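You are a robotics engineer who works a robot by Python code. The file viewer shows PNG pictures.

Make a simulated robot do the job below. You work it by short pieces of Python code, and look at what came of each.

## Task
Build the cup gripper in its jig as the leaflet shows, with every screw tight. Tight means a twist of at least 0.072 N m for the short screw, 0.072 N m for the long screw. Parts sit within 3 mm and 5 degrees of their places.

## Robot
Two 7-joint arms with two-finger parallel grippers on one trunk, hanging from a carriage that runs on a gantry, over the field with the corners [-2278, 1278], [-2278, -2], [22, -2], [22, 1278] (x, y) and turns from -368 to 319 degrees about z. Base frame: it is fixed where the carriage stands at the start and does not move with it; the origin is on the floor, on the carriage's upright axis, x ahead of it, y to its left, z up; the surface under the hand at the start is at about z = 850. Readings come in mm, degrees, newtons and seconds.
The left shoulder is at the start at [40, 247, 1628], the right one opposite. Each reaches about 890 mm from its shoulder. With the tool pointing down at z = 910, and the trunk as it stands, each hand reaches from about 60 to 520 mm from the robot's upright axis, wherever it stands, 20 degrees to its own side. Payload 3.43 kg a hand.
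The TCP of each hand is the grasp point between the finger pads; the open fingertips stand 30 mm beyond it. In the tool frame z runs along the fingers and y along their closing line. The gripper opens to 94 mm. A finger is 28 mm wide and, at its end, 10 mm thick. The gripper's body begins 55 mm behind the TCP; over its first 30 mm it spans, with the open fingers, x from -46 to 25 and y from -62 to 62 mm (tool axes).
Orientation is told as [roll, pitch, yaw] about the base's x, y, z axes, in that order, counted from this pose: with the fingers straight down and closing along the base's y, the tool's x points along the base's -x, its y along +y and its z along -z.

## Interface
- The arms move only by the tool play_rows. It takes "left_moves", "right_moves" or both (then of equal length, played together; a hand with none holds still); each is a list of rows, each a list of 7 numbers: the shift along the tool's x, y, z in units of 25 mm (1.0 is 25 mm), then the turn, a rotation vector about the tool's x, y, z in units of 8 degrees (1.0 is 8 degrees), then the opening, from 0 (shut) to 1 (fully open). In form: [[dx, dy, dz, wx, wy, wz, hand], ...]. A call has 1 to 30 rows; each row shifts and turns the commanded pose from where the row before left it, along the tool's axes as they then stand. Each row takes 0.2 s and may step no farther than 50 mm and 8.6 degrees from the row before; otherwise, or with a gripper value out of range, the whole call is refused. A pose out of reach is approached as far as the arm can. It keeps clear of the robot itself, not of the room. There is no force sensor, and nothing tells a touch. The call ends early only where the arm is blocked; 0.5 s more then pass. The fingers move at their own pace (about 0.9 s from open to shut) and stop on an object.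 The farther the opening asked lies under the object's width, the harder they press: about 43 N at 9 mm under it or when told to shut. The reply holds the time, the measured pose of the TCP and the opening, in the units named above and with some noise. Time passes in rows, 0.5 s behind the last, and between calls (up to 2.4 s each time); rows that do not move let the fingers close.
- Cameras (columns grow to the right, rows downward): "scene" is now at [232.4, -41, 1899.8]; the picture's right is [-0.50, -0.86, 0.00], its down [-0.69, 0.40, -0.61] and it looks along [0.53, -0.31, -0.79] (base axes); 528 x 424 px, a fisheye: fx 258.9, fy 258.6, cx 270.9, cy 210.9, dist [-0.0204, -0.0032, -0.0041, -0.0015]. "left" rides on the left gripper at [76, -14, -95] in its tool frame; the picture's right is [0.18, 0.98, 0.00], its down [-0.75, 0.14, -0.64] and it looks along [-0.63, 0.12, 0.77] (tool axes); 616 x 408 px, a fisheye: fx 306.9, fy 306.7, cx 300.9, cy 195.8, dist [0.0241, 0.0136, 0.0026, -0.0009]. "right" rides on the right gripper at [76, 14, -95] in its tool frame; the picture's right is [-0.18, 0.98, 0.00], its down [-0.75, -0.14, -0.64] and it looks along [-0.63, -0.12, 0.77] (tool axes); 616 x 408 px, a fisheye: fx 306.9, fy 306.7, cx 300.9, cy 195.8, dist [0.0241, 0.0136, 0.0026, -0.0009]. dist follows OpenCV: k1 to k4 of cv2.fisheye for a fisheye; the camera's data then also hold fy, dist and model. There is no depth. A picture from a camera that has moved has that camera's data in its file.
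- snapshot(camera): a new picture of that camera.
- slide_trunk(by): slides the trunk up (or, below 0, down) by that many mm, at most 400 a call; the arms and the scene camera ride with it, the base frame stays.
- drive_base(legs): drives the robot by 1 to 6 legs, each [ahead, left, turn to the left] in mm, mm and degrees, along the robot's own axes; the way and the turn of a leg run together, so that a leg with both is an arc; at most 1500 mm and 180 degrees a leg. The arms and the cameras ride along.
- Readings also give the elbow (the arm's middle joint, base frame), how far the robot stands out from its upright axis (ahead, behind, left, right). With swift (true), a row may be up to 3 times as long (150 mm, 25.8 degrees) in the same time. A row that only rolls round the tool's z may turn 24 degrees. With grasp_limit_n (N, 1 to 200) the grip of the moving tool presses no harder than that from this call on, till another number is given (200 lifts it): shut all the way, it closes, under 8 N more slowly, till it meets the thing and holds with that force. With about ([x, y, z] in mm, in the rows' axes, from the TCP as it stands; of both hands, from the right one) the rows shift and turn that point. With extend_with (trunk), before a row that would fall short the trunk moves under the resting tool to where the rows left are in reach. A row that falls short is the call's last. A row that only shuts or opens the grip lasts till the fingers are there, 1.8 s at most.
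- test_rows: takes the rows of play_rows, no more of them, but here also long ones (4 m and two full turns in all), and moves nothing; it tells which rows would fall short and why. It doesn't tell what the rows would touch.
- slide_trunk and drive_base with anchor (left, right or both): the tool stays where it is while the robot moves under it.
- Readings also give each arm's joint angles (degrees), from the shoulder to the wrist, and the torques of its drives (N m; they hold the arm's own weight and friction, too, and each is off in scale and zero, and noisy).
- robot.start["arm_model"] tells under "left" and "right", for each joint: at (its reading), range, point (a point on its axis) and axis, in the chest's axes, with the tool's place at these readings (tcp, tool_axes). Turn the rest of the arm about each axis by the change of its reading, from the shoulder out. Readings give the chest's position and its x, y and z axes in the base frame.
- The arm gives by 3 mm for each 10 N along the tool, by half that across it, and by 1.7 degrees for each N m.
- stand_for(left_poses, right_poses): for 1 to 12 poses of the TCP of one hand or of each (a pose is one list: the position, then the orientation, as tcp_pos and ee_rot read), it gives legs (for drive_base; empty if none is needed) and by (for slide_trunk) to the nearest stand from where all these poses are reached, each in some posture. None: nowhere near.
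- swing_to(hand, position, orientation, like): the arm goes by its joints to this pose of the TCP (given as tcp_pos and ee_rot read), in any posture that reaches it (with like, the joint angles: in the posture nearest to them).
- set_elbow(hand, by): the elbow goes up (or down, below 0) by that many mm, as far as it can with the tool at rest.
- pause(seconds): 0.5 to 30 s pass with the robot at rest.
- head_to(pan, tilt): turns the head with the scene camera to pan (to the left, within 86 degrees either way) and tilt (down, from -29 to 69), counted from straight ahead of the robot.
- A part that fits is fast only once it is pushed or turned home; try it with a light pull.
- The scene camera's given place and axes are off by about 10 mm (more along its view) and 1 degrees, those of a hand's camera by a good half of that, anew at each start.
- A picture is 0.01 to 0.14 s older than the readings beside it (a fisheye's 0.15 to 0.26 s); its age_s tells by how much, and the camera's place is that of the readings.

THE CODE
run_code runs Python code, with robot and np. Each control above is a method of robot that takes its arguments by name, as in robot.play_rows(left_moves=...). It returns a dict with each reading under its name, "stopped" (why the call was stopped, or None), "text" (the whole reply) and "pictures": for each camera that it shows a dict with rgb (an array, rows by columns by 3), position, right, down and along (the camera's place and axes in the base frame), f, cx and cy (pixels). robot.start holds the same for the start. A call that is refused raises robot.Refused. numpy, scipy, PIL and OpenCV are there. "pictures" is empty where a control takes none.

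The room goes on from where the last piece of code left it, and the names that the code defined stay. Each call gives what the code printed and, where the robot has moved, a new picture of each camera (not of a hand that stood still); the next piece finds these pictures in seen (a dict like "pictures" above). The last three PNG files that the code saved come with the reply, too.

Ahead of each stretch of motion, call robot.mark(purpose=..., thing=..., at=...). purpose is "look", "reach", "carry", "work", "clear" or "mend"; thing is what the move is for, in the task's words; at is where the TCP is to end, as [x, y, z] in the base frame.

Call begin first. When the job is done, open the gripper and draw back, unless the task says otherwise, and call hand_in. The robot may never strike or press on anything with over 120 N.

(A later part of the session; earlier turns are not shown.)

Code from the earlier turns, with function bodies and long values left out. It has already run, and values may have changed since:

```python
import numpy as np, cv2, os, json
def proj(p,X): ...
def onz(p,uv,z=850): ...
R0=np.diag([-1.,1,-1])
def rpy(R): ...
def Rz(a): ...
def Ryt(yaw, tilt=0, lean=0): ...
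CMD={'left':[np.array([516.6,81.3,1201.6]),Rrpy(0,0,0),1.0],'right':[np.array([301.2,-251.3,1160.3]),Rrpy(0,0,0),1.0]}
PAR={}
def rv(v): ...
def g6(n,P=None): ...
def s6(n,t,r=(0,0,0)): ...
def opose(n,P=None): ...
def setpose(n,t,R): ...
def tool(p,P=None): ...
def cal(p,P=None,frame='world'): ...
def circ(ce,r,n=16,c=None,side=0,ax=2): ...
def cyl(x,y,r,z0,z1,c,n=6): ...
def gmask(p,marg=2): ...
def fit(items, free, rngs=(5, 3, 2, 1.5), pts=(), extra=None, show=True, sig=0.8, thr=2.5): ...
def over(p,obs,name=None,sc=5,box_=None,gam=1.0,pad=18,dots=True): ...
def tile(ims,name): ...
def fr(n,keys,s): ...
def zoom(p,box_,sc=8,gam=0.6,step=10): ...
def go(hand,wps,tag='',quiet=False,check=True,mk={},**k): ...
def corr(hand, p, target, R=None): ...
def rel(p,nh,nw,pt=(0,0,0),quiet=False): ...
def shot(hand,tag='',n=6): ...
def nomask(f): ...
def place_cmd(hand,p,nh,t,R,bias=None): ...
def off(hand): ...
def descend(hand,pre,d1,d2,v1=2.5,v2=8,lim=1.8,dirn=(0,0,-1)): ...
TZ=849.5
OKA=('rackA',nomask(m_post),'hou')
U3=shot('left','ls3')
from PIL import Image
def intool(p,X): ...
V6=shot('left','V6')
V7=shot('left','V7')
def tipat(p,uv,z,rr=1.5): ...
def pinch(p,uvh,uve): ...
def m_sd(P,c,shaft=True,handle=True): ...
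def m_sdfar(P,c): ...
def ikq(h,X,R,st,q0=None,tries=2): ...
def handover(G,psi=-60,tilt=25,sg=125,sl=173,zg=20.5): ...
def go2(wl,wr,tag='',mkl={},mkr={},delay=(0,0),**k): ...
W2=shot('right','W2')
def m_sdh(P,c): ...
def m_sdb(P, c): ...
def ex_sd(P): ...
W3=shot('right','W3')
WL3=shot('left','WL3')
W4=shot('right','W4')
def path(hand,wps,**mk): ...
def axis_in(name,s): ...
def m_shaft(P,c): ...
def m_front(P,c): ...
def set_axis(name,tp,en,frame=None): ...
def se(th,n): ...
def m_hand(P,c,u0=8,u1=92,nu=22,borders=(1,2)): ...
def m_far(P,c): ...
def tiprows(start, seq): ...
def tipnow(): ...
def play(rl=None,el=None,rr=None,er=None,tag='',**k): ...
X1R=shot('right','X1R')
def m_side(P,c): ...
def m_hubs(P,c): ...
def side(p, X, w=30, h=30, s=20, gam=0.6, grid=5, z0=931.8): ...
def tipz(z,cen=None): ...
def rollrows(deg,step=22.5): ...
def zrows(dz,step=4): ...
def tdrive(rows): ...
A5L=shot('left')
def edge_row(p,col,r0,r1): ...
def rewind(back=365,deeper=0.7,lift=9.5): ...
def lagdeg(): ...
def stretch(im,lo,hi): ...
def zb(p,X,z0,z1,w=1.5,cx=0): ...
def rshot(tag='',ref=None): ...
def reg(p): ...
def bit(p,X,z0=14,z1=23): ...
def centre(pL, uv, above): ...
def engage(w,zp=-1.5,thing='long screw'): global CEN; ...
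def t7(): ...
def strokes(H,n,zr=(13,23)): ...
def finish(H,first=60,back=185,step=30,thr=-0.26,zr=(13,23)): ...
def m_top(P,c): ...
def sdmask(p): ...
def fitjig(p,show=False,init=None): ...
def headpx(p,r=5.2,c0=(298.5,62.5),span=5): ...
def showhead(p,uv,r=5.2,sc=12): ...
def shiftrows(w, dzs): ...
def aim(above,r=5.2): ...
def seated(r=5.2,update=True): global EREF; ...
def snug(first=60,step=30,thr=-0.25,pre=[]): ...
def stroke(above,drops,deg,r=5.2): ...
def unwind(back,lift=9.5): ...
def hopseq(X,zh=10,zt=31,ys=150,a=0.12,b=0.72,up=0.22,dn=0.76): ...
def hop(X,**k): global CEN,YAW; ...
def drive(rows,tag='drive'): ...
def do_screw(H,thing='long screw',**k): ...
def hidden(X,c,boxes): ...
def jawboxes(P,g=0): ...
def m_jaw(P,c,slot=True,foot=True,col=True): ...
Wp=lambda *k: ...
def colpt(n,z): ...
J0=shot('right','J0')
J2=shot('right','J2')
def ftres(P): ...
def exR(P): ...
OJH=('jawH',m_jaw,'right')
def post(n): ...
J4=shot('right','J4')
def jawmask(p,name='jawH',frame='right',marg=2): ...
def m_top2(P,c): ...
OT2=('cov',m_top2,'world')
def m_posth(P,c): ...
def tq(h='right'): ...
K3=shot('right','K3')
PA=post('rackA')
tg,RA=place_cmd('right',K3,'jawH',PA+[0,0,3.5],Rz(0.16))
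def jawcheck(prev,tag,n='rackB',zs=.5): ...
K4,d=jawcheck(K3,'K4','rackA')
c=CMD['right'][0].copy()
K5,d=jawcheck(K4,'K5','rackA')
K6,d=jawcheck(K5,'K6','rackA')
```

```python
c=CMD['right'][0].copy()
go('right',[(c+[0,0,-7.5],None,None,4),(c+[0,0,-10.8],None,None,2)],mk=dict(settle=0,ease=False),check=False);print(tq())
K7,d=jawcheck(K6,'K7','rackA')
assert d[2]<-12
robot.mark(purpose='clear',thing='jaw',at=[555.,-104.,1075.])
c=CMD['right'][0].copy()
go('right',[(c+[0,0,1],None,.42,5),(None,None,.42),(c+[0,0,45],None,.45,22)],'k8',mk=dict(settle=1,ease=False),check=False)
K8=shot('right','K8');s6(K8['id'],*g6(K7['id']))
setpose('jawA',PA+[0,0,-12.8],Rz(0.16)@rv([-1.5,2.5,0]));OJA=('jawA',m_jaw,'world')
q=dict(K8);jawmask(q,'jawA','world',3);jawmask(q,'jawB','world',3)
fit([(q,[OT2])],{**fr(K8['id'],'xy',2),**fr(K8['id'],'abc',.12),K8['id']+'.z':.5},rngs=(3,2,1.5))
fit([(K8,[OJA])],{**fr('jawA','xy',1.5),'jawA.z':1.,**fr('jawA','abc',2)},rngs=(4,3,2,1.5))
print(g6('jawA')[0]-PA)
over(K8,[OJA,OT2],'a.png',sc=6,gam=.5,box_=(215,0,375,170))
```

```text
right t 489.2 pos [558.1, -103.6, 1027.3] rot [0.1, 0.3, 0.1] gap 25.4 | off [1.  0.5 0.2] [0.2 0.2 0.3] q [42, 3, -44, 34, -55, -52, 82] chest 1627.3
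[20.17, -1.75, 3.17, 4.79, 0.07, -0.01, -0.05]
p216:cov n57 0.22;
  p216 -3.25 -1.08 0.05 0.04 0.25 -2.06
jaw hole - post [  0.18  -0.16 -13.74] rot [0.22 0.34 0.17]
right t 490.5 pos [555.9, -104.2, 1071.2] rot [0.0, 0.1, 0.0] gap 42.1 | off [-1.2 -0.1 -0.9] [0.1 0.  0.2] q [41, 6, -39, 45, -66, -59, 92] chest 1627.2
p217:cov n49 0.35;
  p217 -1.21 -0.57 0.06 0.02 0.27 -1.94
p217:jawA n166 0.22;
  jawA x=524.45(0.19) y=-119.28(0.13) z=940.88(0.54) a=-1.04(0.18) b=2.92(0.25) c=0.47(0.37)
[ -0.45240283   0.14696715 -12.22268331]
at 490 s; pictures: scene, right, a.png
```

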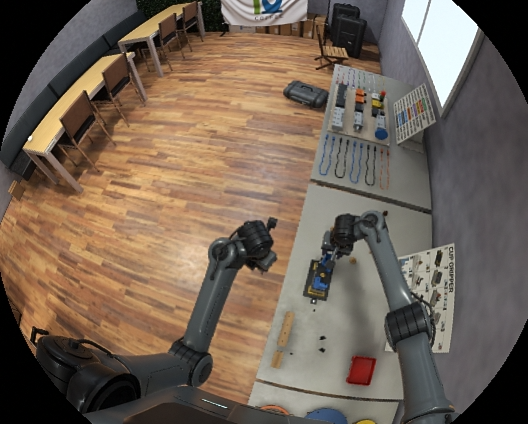

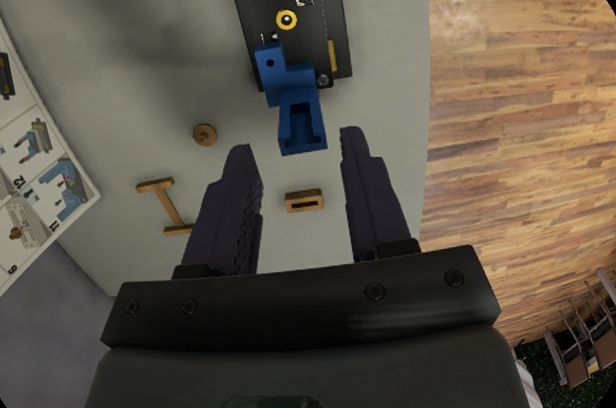

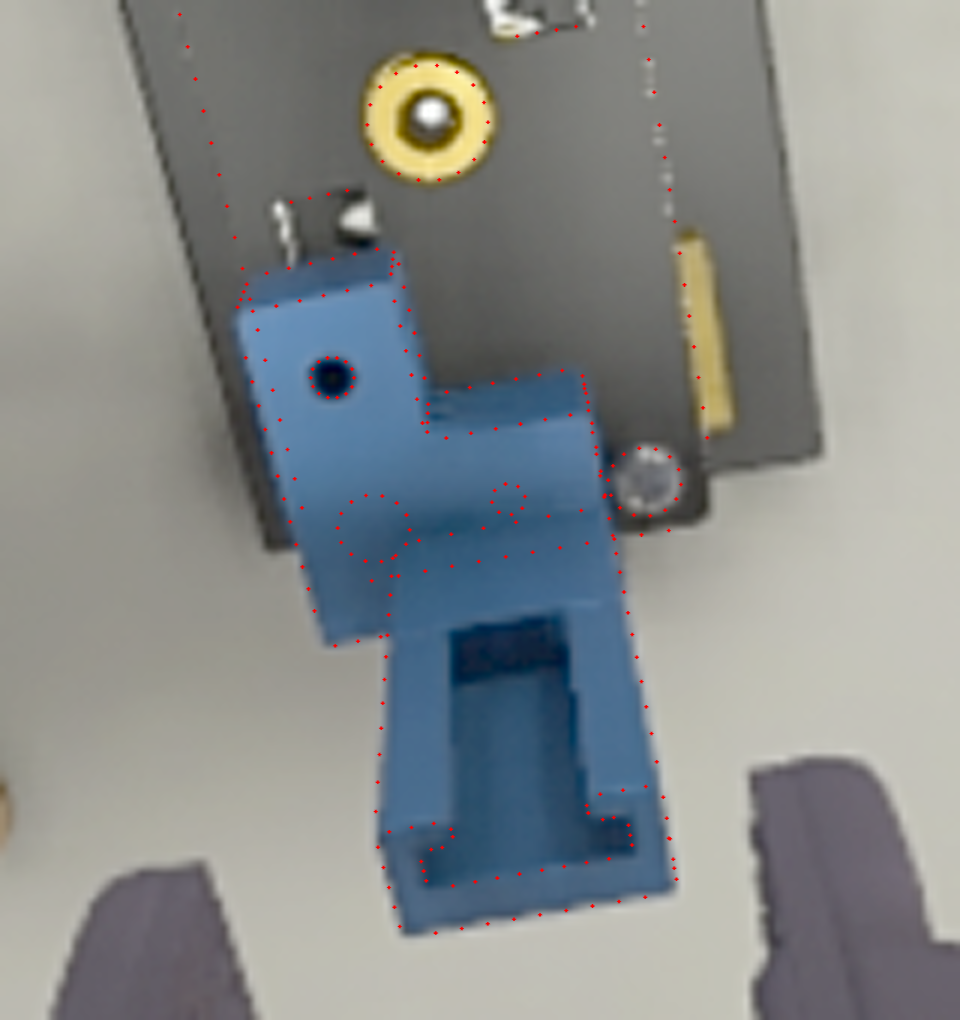

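```python
def wire(pl,pr,boxes,box_,sc=6):
    im=zoom(pl,box_,sc,0.6,20);t,Q=tool(pr);q=cal(pl)
    for (lo,hi),col in boxes:
        C=np.array([[x,y,z] for x in(lo[0],hi[0]) for y in(lo[1],hi[1]) for z in(lo[2],hi[2])])
        for i in range(8):
            for j in range(i):
                if (C[i]!=C[j]).sum()==1:
                    U=(proj(q,np.linspace(C[i],C[j],8)@Q.T+t)-box_[:2]+.5)*sc;cv2.polylines(im,[np.round(U).astype(np.int32)],False,col,1)
    return im
BX=[(((-46,-25,-135),(0,25,-55)),(255,0,0))]
tile([wire(WL3,W3,BX,(470,220,616,360),5),wire(A5L,X1R,BX,(420,0,616,180),4)],'a.png')
for n,p,ub,ut in(('J2',J2,(323.6,170.5),(324.4,182.3)),): pass
tile([zoom(J2,(310,162,340,195),14,.7,5),zoom(V7,(480,8,520,42),14,.7,5),zoom(J0,(88,92,116,118),14,.7,5),zoom(V6,(462,2,498,28),14,.7,5)],'b.png')
```

```text
at 490 s; pictures: a.png, b.png
```

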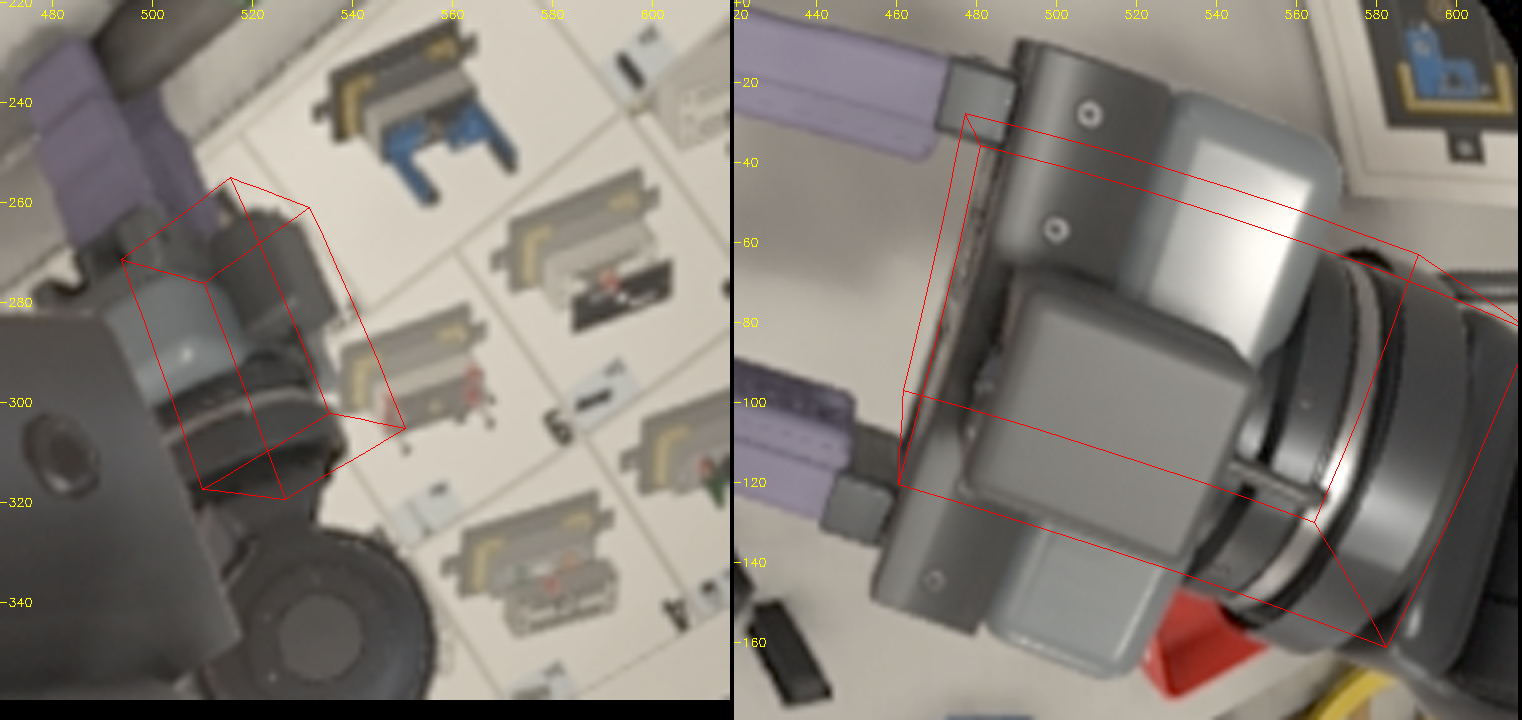

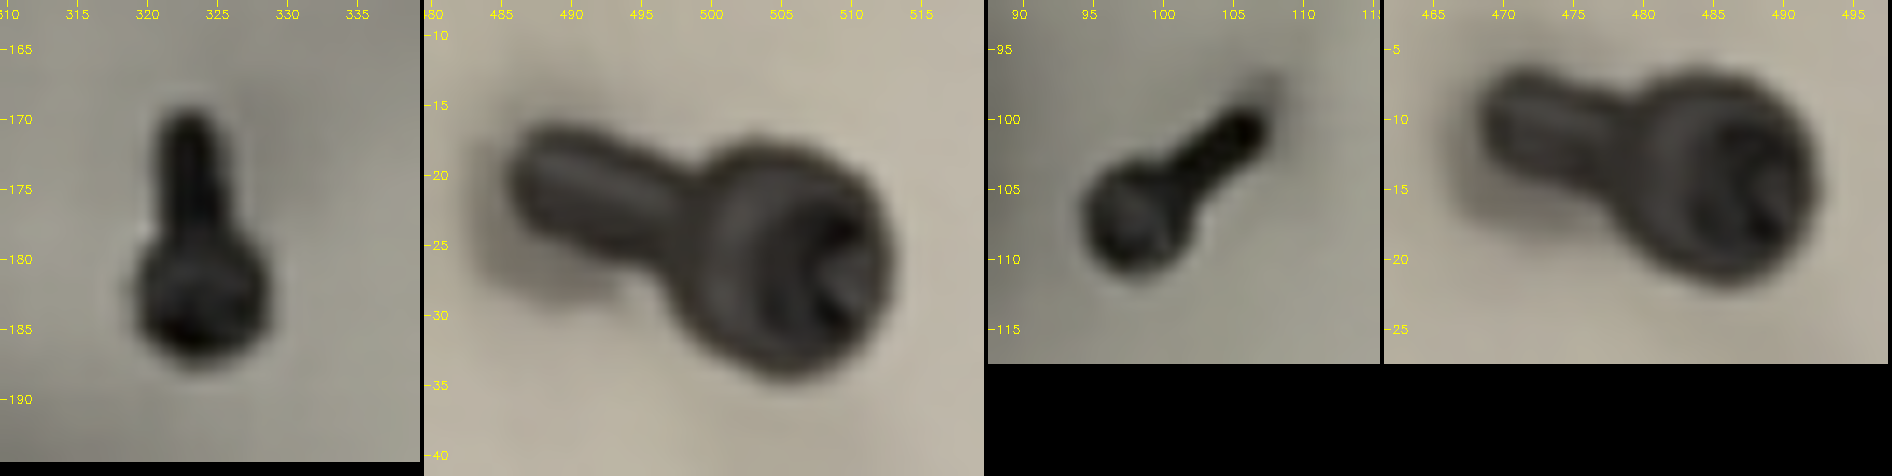

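```python
PAR.update({'Z.rs':2.2,'Z.rh':4.5,'Z.L':13.,'Z.h':3.,'Z.t':4.6,'Z.rt':3.3})
def m_scr(P,c,tip=True,head=True):
    rs,rh,L,h,tt,rt=[P['Z.'+k] for k in('rs','rh','L','h','t','rt')];E=[]
    if tip: E+=cyl(0,0,rs,0,L,c,8)+[circ((0,0,0),rs,14,c,1)]
    E=[(X,T,v&~hid_head(X,c,rh,L)) for X,T,v in E]
    if head:
        X,T,v=circ((0,0,L),rh,24,c,1);d=c-X;k=(L-0)/np.maximum(-d[:,2]*-1,1e-6);Y=X-d*((L*0+0)/1)
        # skip the part of the rim that lies in front of the shank
        u=np.array([-c[1],c[0]])/np.hypot(c[0],c[1]);v=v&(np.abs(X[:,:2]@u)>rs+0.7);E.append((X,T,v))
        E.append(circ((0,0,L+h+.5),rh-.3,24,c,-1))
    return E
def hid_head(X,c,rh,L):
    d=c-X;k=(L-X[:,2])/d[:,2];Y=X+d*k[:,None];return np.hypot(Y[:,0],Y[:,1])<rh+0.6
a=onz(cal(V7),(489.3,20.2),TZ);b=onz(cal(J2),(323,171.3),TZ);print(a,b)
s6('s1',(a[0],a[1],TZ));s6('s2',(b[0],b[1],TZ));OS1=('s1',m_scr,'world');OS2=('s2',m_scr,'world')
free={**fr('s1','xy',2),**fr('s2','xy',2),**{'Z.'+k:1. for k in('rs','rh','h')},'Z.L':2.}
for p in(V6,V7,U3): free.update({k:(PAR.get(k,0.),.4) for k in fr(p['id'],'xy',1)})
fit([(p,[OS1]) for p in(V6,V7,U3,J0,W2,W4)]+[(p,[OS2]) for p in(J0,J2,J4)],free,rngs=(3,2,1.5))
tile([over(p,[o],sc=12,gam=.7,pad=5) for p,o in((V7,OS1),(V6,OS1),(W2,OS1),(J0,OS1),(J2,OS2),(J0,OS2))],'a.png')
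```

```text
[ 371.07335479 -112.0084119   849.5       ] [181.06734455 -69.29944981 849.5       ]
p98:s1 n31 0.11; p99:s1 n33 0.09; p92:s1 n28 0.10; p199:s1 n34 0.81; p116:s1 n23 0.35; p120:s1 n19 1.20; p199:s2 n26 0.27; p202:s2 n34 0.18; p204:s2 n36 0.63;
  s1 x=370.77(0.16) y=-111.70(0.22)
  s2 x=181.34(0.20) y=-69.42(0.21)
  Z rs=2.29(0.08) rh=4.31(0.13) h=2.86(0.66) L=14.91(0.52)
  p98 -0.18 -0.30
  p99 -0.13 0.09
  p92 -0.02 -0.30
at 490 s; pictures: a.png
```

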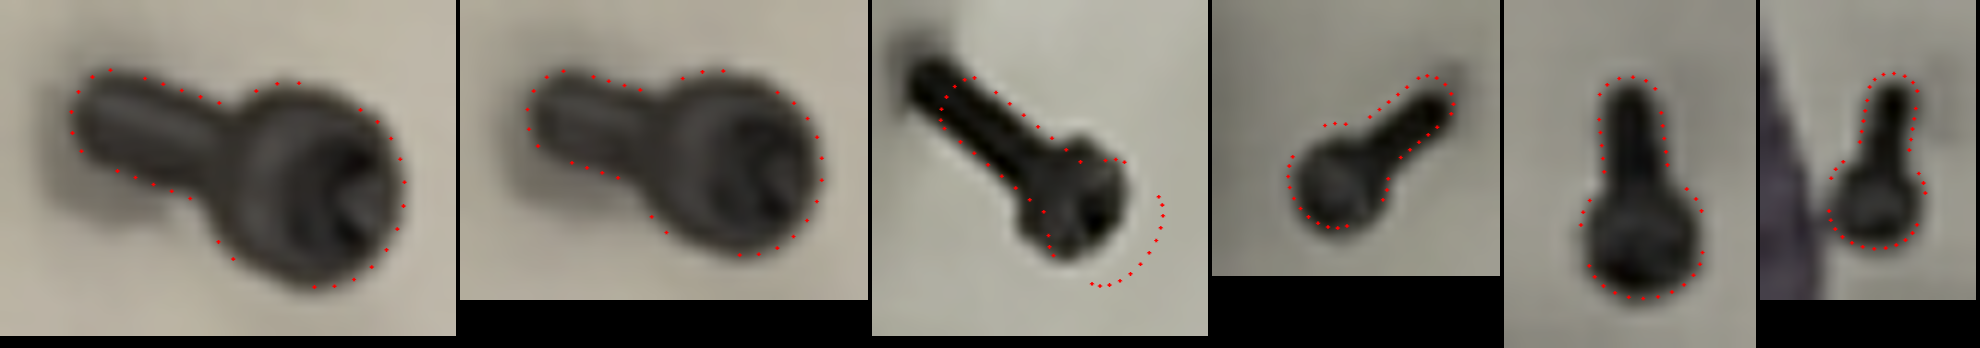

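```python
RS0=Ryt(0);S1p=g6('s1')[0];ARM=np.array([-1.5,-1.3,-2.2])
robot.mark(purpose='reach',thing='short screw',at=[371.5,-111.7,892.])
c=CMD['right'][0];tg=S1p+[1.5,0,64]-ARM
go('right',[(c+[-30,-2,10],RS0,.24),([405,-110,1080],RS0,.24),([tg[0],tg[1],1030],RS0,.24),(tg,RS0,.24,35)],'m1',mk=dict(settle=2))
M1=shot('right','M1');s6(M1['id'],ARM)
over(M1,[OS1],'a.png',sc=12,gam=.7,pad=25)
```

```text
right t 493.2 pos [374.6, -109.5, 916.2] rot [0.0, 0.1, 0.0] gap 22.4 | off [0.8 0.9 0.5] [0.  0.1 0. ] q [28, 17, -73, 59, -44, -42, 104] chest 1627.6
at 493 s; pictures: scene, right, a.png
```

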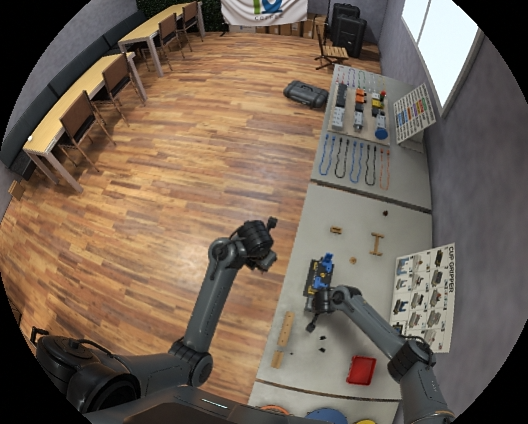

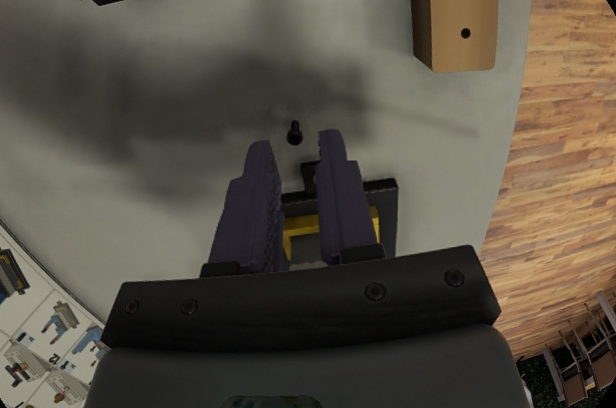

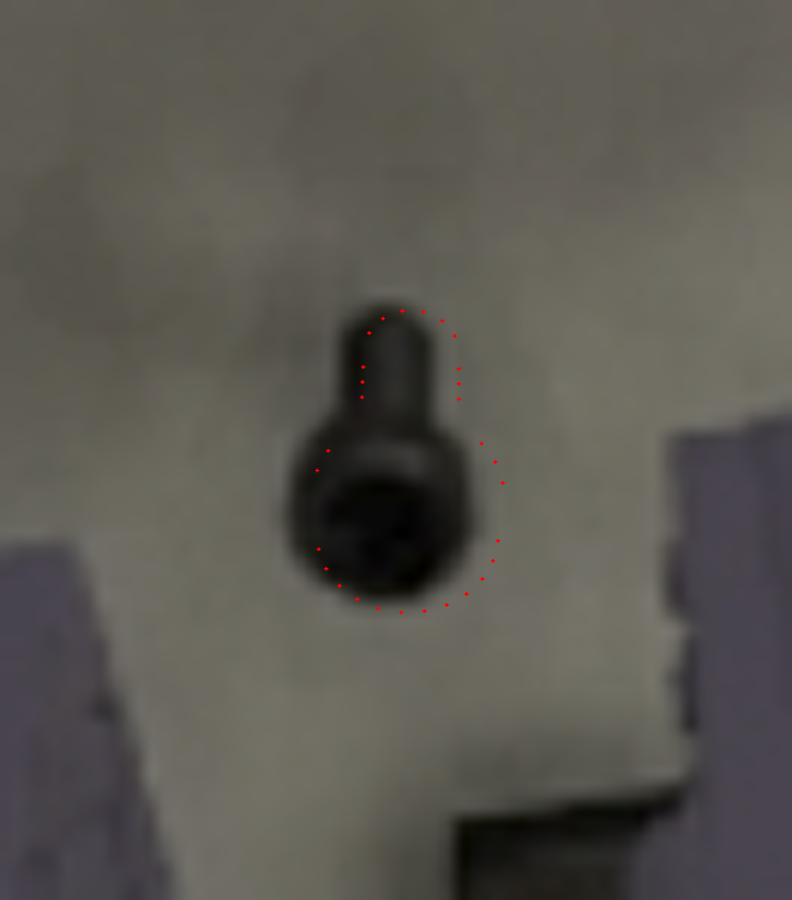

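```python
def scrfit(p,o):
    p['mask']=gmask(p,0)*0
    fit([(p,[o])],fr(p['id'],'xy',2),rngs=(3,2,1.5));X=intool(p,g6(o[0])[0]);print('screw tip in tool',X.round(2));return X
X=scrfit(M1,OS1)
c=CMD['right'][0]+RS0@[X[0]-1.5,X[1]+0.1,0];dz=X[2]-42.7
go('right',[(c+[0,0,-dz+9],RS0,.17,12),(c+[0,0,-dz],RS0,.17,5)],'m2',mk=dict(settle=1,ease=False),check=False)
M2=shot('right','M2');s6(M2['id'],g6(M1['id'])[0]);X=scrfit(M2,OS1)
over(M2,[OS1],'a.png',sc=12,gam=.6,pad=25)
```

```text
p218:s1 n28 0.12;
  p218 -0.92 -0.22
screw tip in tool [ 3.18 -2.09 63.64]
right t 494.5 pos [372.9, -111.9, 894.8] rot [0.1, 0.1, 0.0] gap 16.4 | off [0.8 0.5 0. ] [ 0.1  0.1 -0. ] q [27, 15, -74, 53, -40, -39, 100] chest 1627.6
p219:s1 n31 0.19;
  p219 -0.87 -0.29
screw tip in tool [ 1.29 -0.2  42.84]
at 495 s; pictures: scene, right, a.png
```

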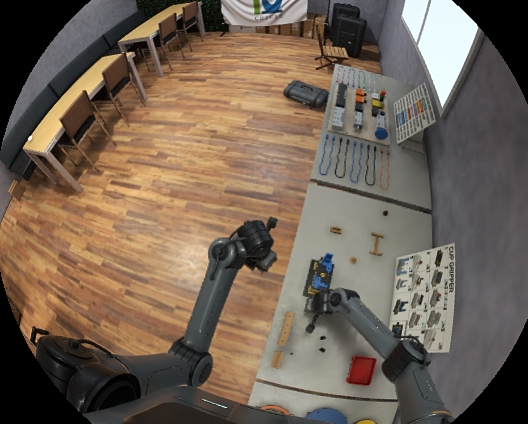

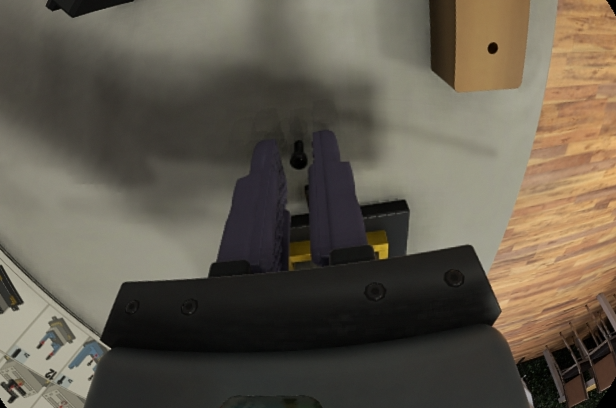

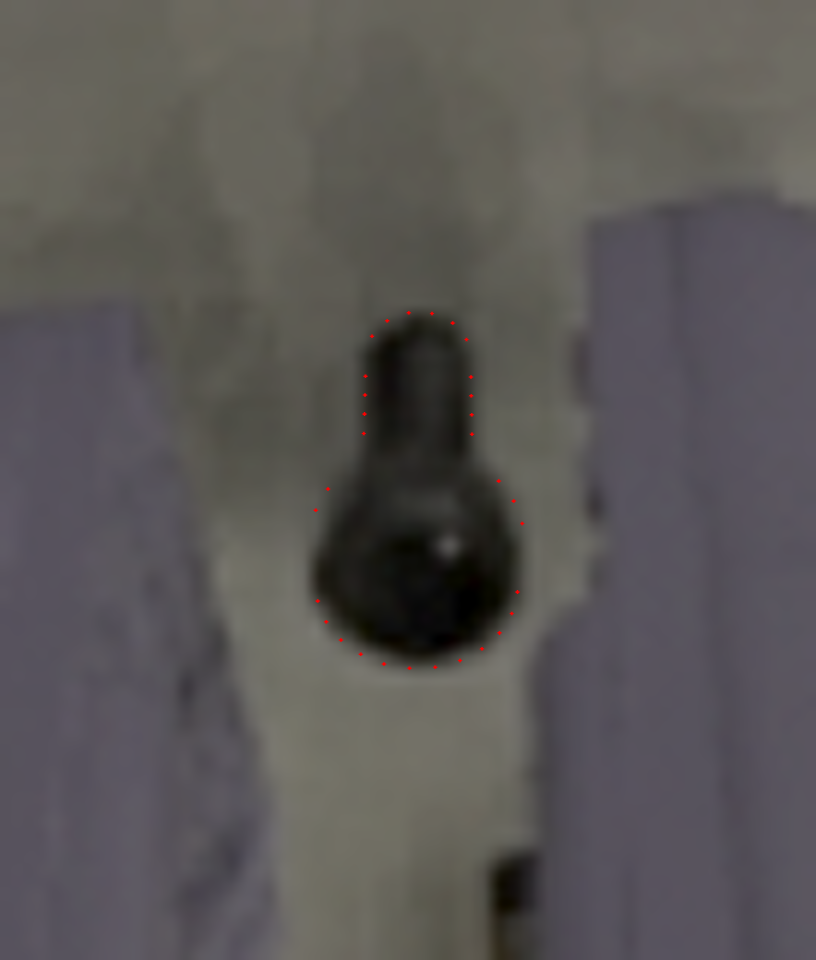

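```python
go('right',[(None,None,0)],mk=dict(settle=1),check=False)
M3=shot('right','M3')
s6('scH',R0@X);OSH_=('scH',nomask(m_scr),'right')
tile([over(p,[OSH_],sc=14,gam=.5,box_=(278,122,320,185)) for p in(M2,M3)],'a.png')
```

```text
right t 495.7 pos [372.8, -111.9, 894.8] rot [0.1, 0.1, 0.0] gap 7.7 | off [0.7 0.5 0. ] [ 0.1  0.1 -0. ] q [27, 15, -74, 53, -40, -39, 100] chest 1627.6
at 496 s; pictures: scene, right, a.png
```

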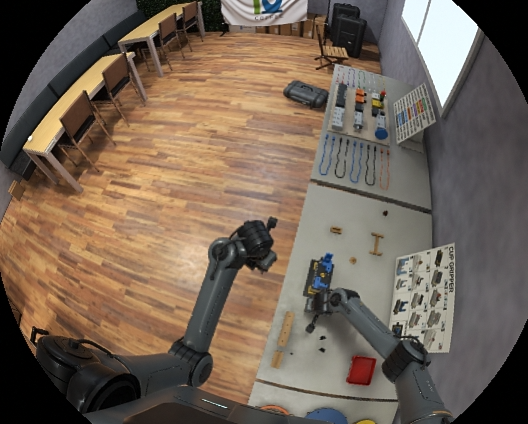

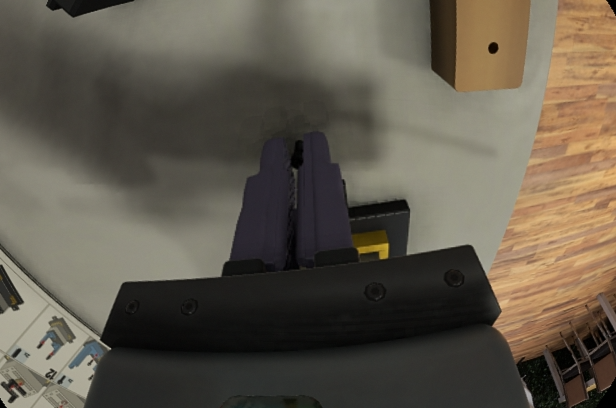

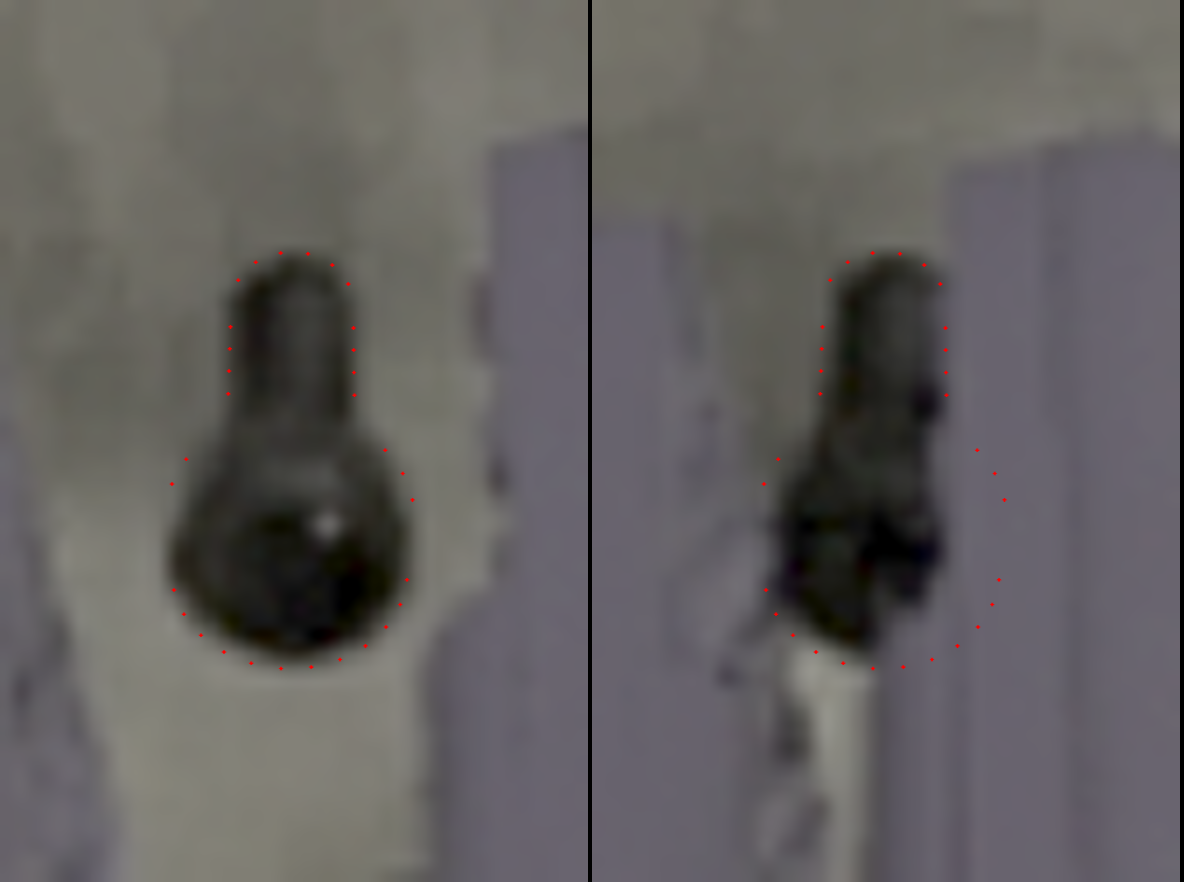

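```python
def jhole(n): t,R=opose(n);return t+R@np.array([0,0,PAR['W.h']])
ST=np.array([1.3,0.15,42.8]);HA=jhole('jawA');print(HA)
tg=corr('right',K7,HA+[0,0,4.5]-RS0@ST);print(tg,CMD['right'][0])
robot.mark(purpose='carry',thing='short screw',at=[float(HA[0]),float(HA[1]),992.])
c=CMD['right'][0]
go('right',[(c+[0,-2,28],RS0,0,18),([385,-155,1008],RS0,0),([505,-160,1020],RS0,0),(tg+[-1,-6,6],RS0,0,25),(tg,RS0,0,6)],'m4',mk=dict(settle=2))
M4=shot('right','M4');s6(M4['id'],*g6(K7['id']))
over(M4,[OSH_,OJA,OT2],'a.png',sc=7,gam=.5,box_=(240,40,380,180))
Image.fromarray(zoom(M4,(278,115,320,175),16,.45,5)).save('b.png')
```

```text
[ 525.34594433 -118.9513438   958.4451902 ]
[ 528.41252223 -118.66530529 1007.61103828] [ 372.09099909 -112.3936512   894.76331353]
right t 498.9 pos [530.3, -117.6, 1006.9] rot [0.1, 0.1, 0.0] gap 7.7 | off [ 1.9  1.1 -0.7] [ 0.1  0.1 -0. ] q [44, 9, -64, 39, -59, -38, 99] chest 1627.4
at 499 s; pictures: scene, right, a.png, b.png
```

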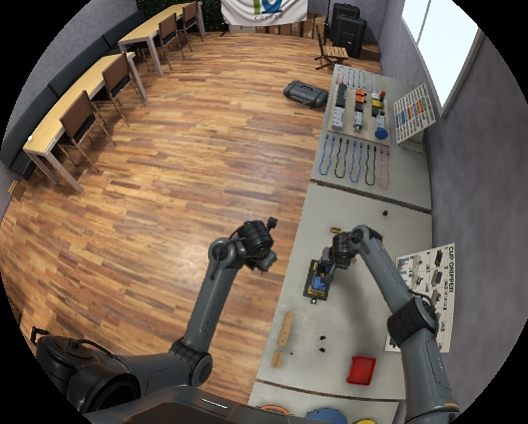

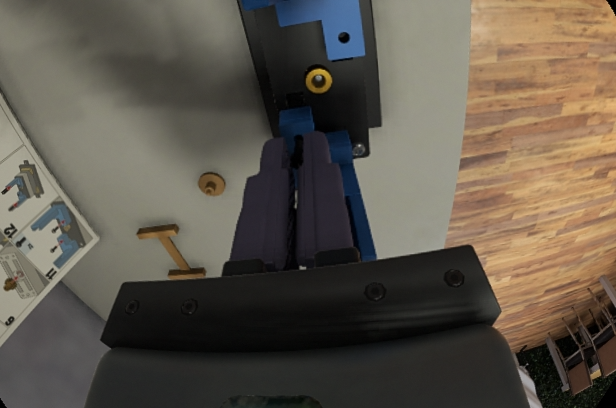

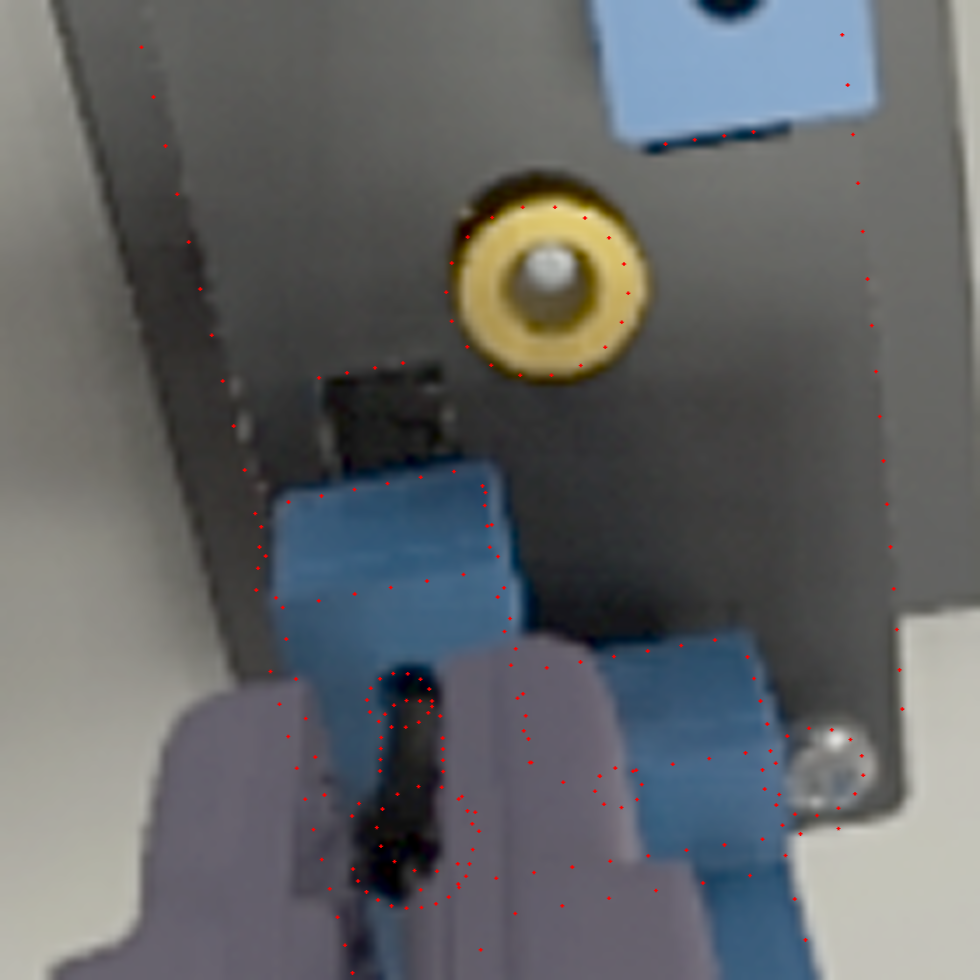

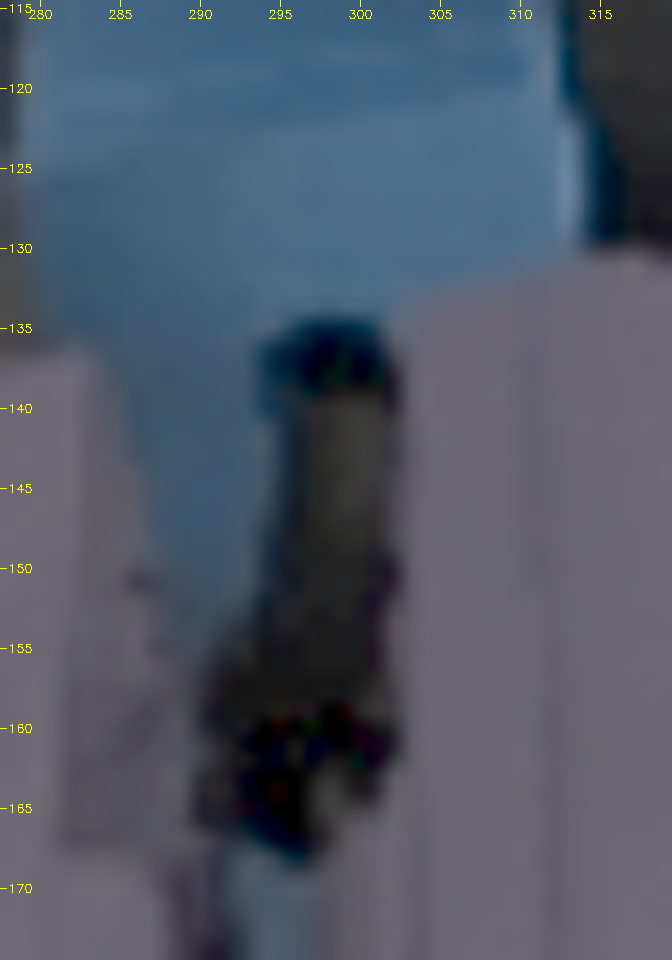

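```python
def scmask(p):
    m=gmask(p);cv2.fillPoly(m,[np.array([(292,139),(304,137),(308,175),(286,175)],np.int32)],1);p['mask']=m
scmask(M4);q=dict(M4);jawmask(q,'jawA','world',2);jawmask(q,'jawB','world',2)
OJAf=('jawA',lambda P,c:m_jaw(P,c,False,True,False),'world');OJBf=('jawB',lambda P,c:m_jaw(P,c,False,True,False),'world')
fit([(q,[OT2]),(M4,[OJAf,OJBf])],{**fr(M4['id'],'xy',2),**fr(M4['id'],'abc',.15),M4['id']+'.z':.7},rngs=(3,2,1.5))
print('hole in tool',intool(M4,jhole('jawA')).round(2))
def chroma(p,box_,sc=16):
    x0,y0,x1,y1=box_;g=p['rgb'][y0:y1,x0:x1].astype(float);v=(g[...,2]-g[...,0])/(g.sum(2)+15);im=np.clip((v+0.05)/0.45*255,0,255).astype(np.uint8)
    q=dict(p);q['rgb']=p['rgb'].copy();q['rgb'][y0:y1,x0:x1]=im[...,None];return zoom(q,box_,sc,1,5)
tile([over(M4,[OSH_,OJAf],sc=16,gam=.45,box_=(284,124,314,172)),chroma(M4,(284,124,314,172)),zoom(M3,(284,124,314,172),16,.45,5)],'a.png')
print(tipat(M4,(299.2,139.2),42.8,2.2),tipat(M3,(299.4,139.8),42.8,2.2))
```

```text
p221:cov n56 0.38; p221:jawA n39 0.39; p221:jawB n53 0.14;
  p221 -3.27 -2.01 0.02 0.05 0.20 -1.35
hole in tool [ 1.84 -0.12 46.81]
[ 1.45019002  1.06266897 42.8       ] [ 1.07790973  1.09876801 42.8       ]
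at 499 s; pictures: a.png
```

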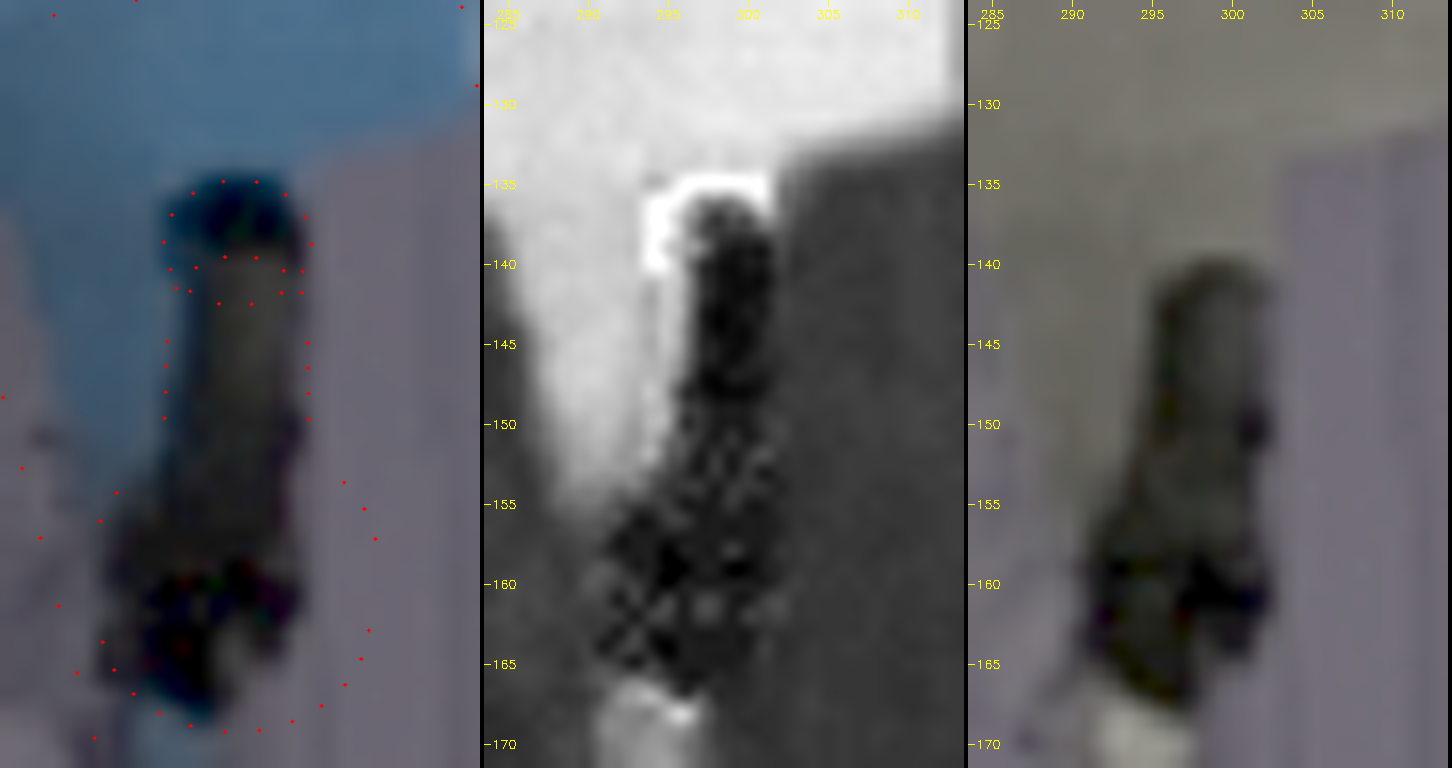

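```python
print(tq())
ok=descend('right',[-0.4,-0.45,-0.5],6.5,0,v1=2.2)
M5=shot('right','M5');s6(M5['id'],*g6(M4['id']))
def regjig(p,sz=.5):
    scmask(p);q=dict(p);jawmask(q,'jawA','world',2);jawmask(q,'jawB','world',2)
    fit([(q,[OT2]),(p,[OJAf,OJBf])],{**fr(p['id'],'xy',2),**fr(p['id'],'abc',.12),p['id']+'.z':sz},rngs=(3,2,1.5))
regjig(M5);print('hole in tool',intool(M5,jhole('jawA')).round(2))
tile([zoom(M4,(274,110,324,175),10,.45,5),zoom(M5,(274,110,324,175),10,.45,5)],'a.png')
```

```text
[20.9, -1.35, 4.74, 3.94, -0.01, -0.12, 0.08]
right t 499.9 pos [527.4, -118.1, 1000.6] rot [0.1, 0.1, 0.0] gap 7.7 | off [-0.6  1.  -0. ] [ 0.1  0.1 -0. ] q [44, 8, -64, 38, -57, -37, 98] chest 1627.4
  tau [20.41, -0.89, 4.75, 4.59, 0.15, -0.13, 0.08]
p222:cov n50 0.35; p222:jawA n35 0.41; p222:jawB n54 0.21;
  p222 -1.87 -1.57 -0.00 0.07 0.19 -1.22
hole in tool [ 0.96  0.36 40.81]
at 500 s; pictures: scene, right, a.png
```

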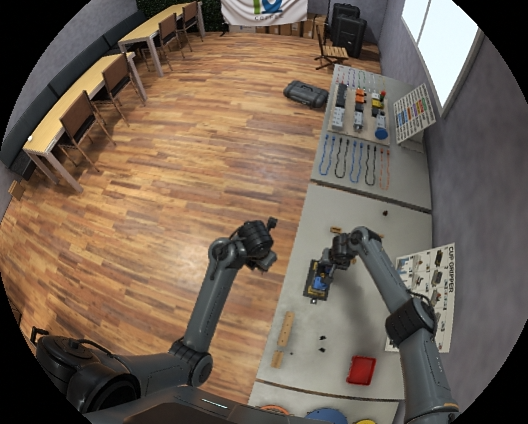

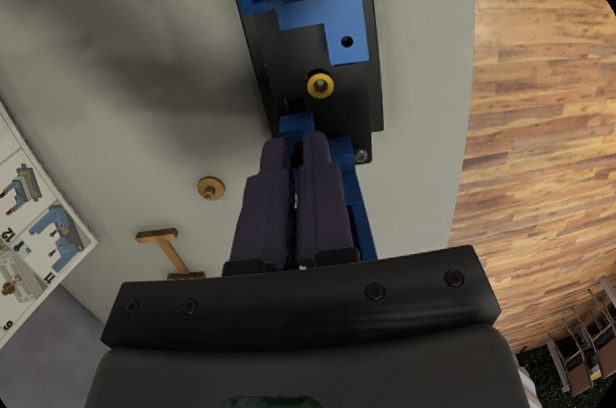

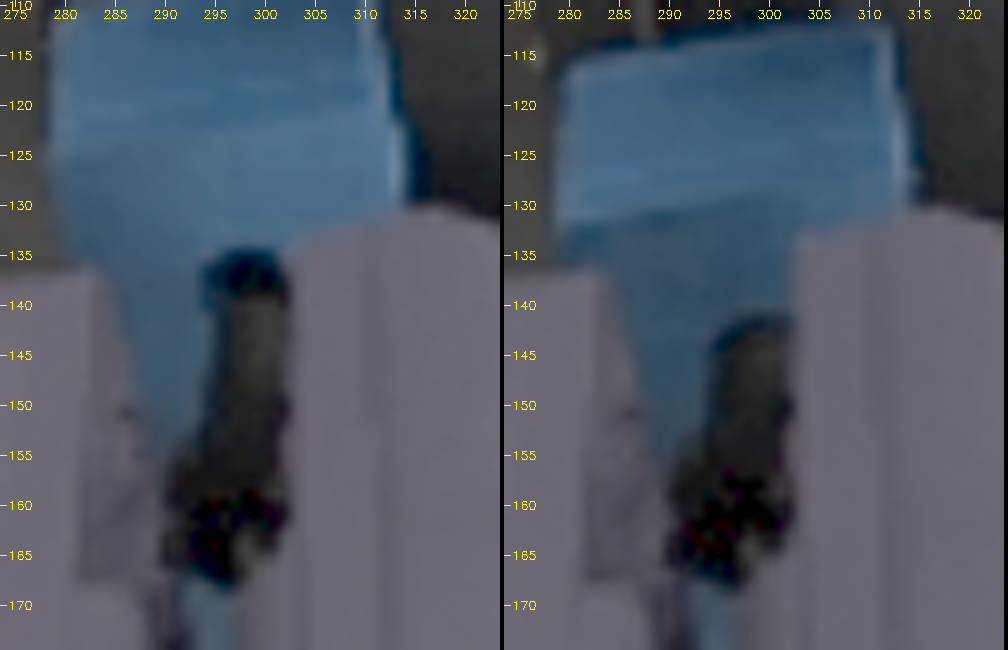

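```python
for dz in(5.5,3.5):
    go('right',[(CMD['right'][0]+[0,0,-dz],None,None,2.5)],mk=dict(settle=0,ease=False),check=False);print(tq())
    if off('right')[2]>1.8 or tq()[0]<18.8: break
M6=shot('right','M6');s6(M6['id'],*g6(M5['id']));regjig(M6);print('hole in tool',intool(M6,jhole('jawA')).round(2))
tile([zoom(M5,(274,110,324,175),10,.45,5),zoom(M6,(274,110,324,175),10,.45,5)],'a.png')
```

```text
right t 500.9 pos [527.4, -118.6, 994.8] rot [0.1, 0.1, 0.0] gap 7.7 | off [-0.6  0.5 -0.3] [ 0.1  0.1 -0. ] q [44, 7, -65, 36, -56, -36, 96] chest 1627.4
[20.34, -1.27, 4.52, 4.23, 0.11, 0.01, 0.06]
right t 501.9 pos [528.3, -118.6, 991.6] rot [0.0, 0.2, 0.0] gap 7.7 | off [ 0.3  0.5 -0. ] [0.  0.2 0. ] q [44, 7, -65, 34, -55, -36, 96] chest 1627.4
[21.38, -2.08, 4.59, 3.6, 0.28, 0.26, 0.04]
p223:cov n51 0.35; p223:jawA n19 0.37; p223:jawB n53 0.20;
  p223 -2.97 -0.72 -0.01 0.09 0.19 -1.60
hole in tool [ 2.500e-01 -1.000e-02  3.152e+01]
at 502 s; pictures: scene, right, a.png
```

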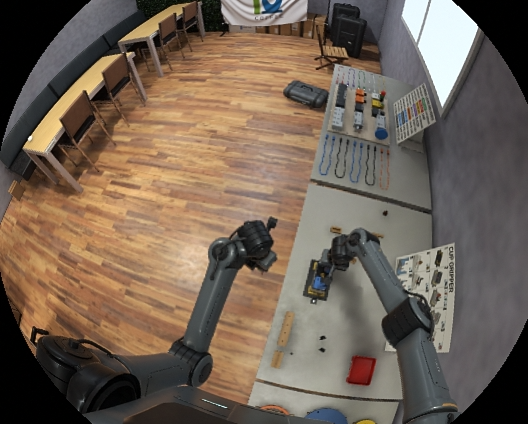

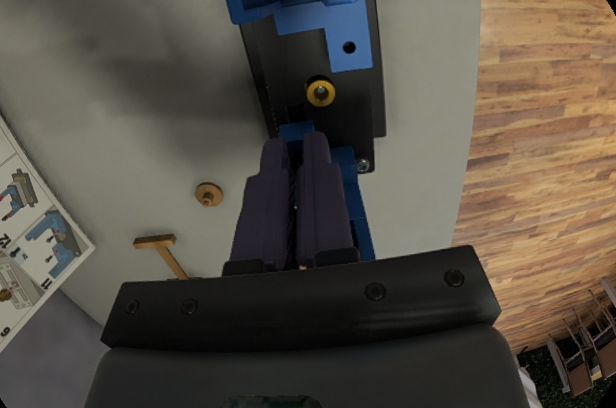

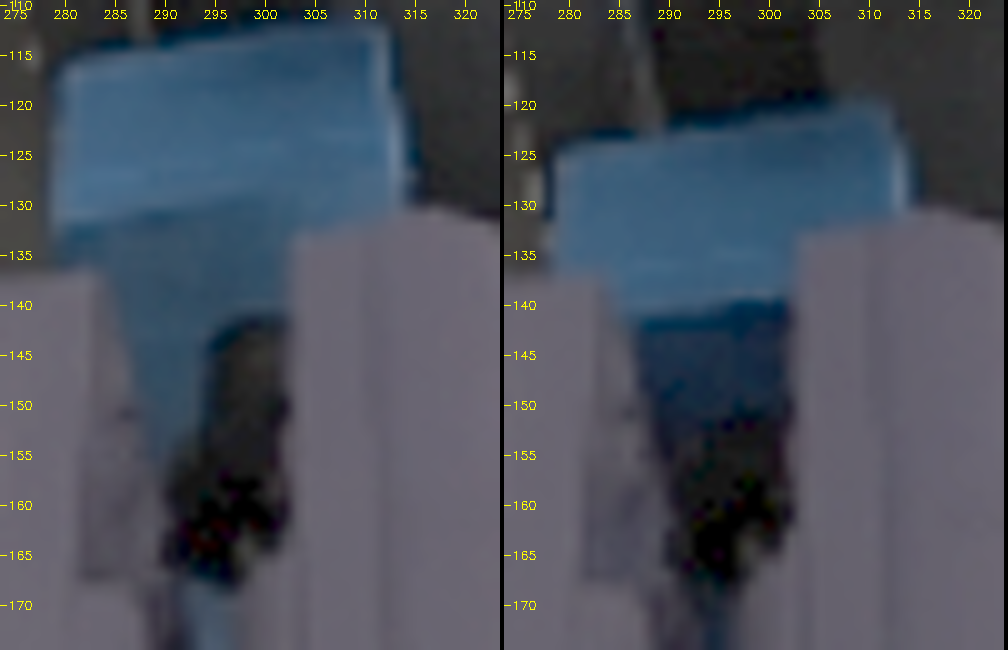

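```python
robot.mark(purpose='clear',thing='short screw',at=[527.,-119.,1015.])
c=CMD['right'][0].copy()
go('right',[(None,None,.2),(None,None,.2),(c+[0,0,22],None,.22,12)],'m7',mk=dict(settle=1,ease=False),check=False)
M7=shot('right','M7');s6(M7['id'],*g6(M6['id']));regjig(M7)
s6('sA',jhole('jawA')+[0,0,-11.8]);OSA=('sA',nomask(lambda P,c:m_scr(P,c,False)),'world')
tile([over(M7,[OSA,OJAf],sc=12,gam=.45,box_=(272,100,324,165)),zoom(M7,(272,100,324,165),12,.45,5)],'a.png')
```

```text
right t 503.8 pos [527.7, -118.9, 1013.4] rot [0.0, 0.1, 0.0] gap 20.6 | off [-0.3  0.2 -0.2] [0.  0.1 0. ] q [44, 10, -63, 42, -60, -39, 100] chest 1627.4
p224:cov n40 0.20; p224:jawA n46 0.65; p224:jawB n53 0.19;
  p224 -2.05 -1.43 -0.01 0.11 0.10 -1.91
at 504 s; pictures: scene, right, a.png
```

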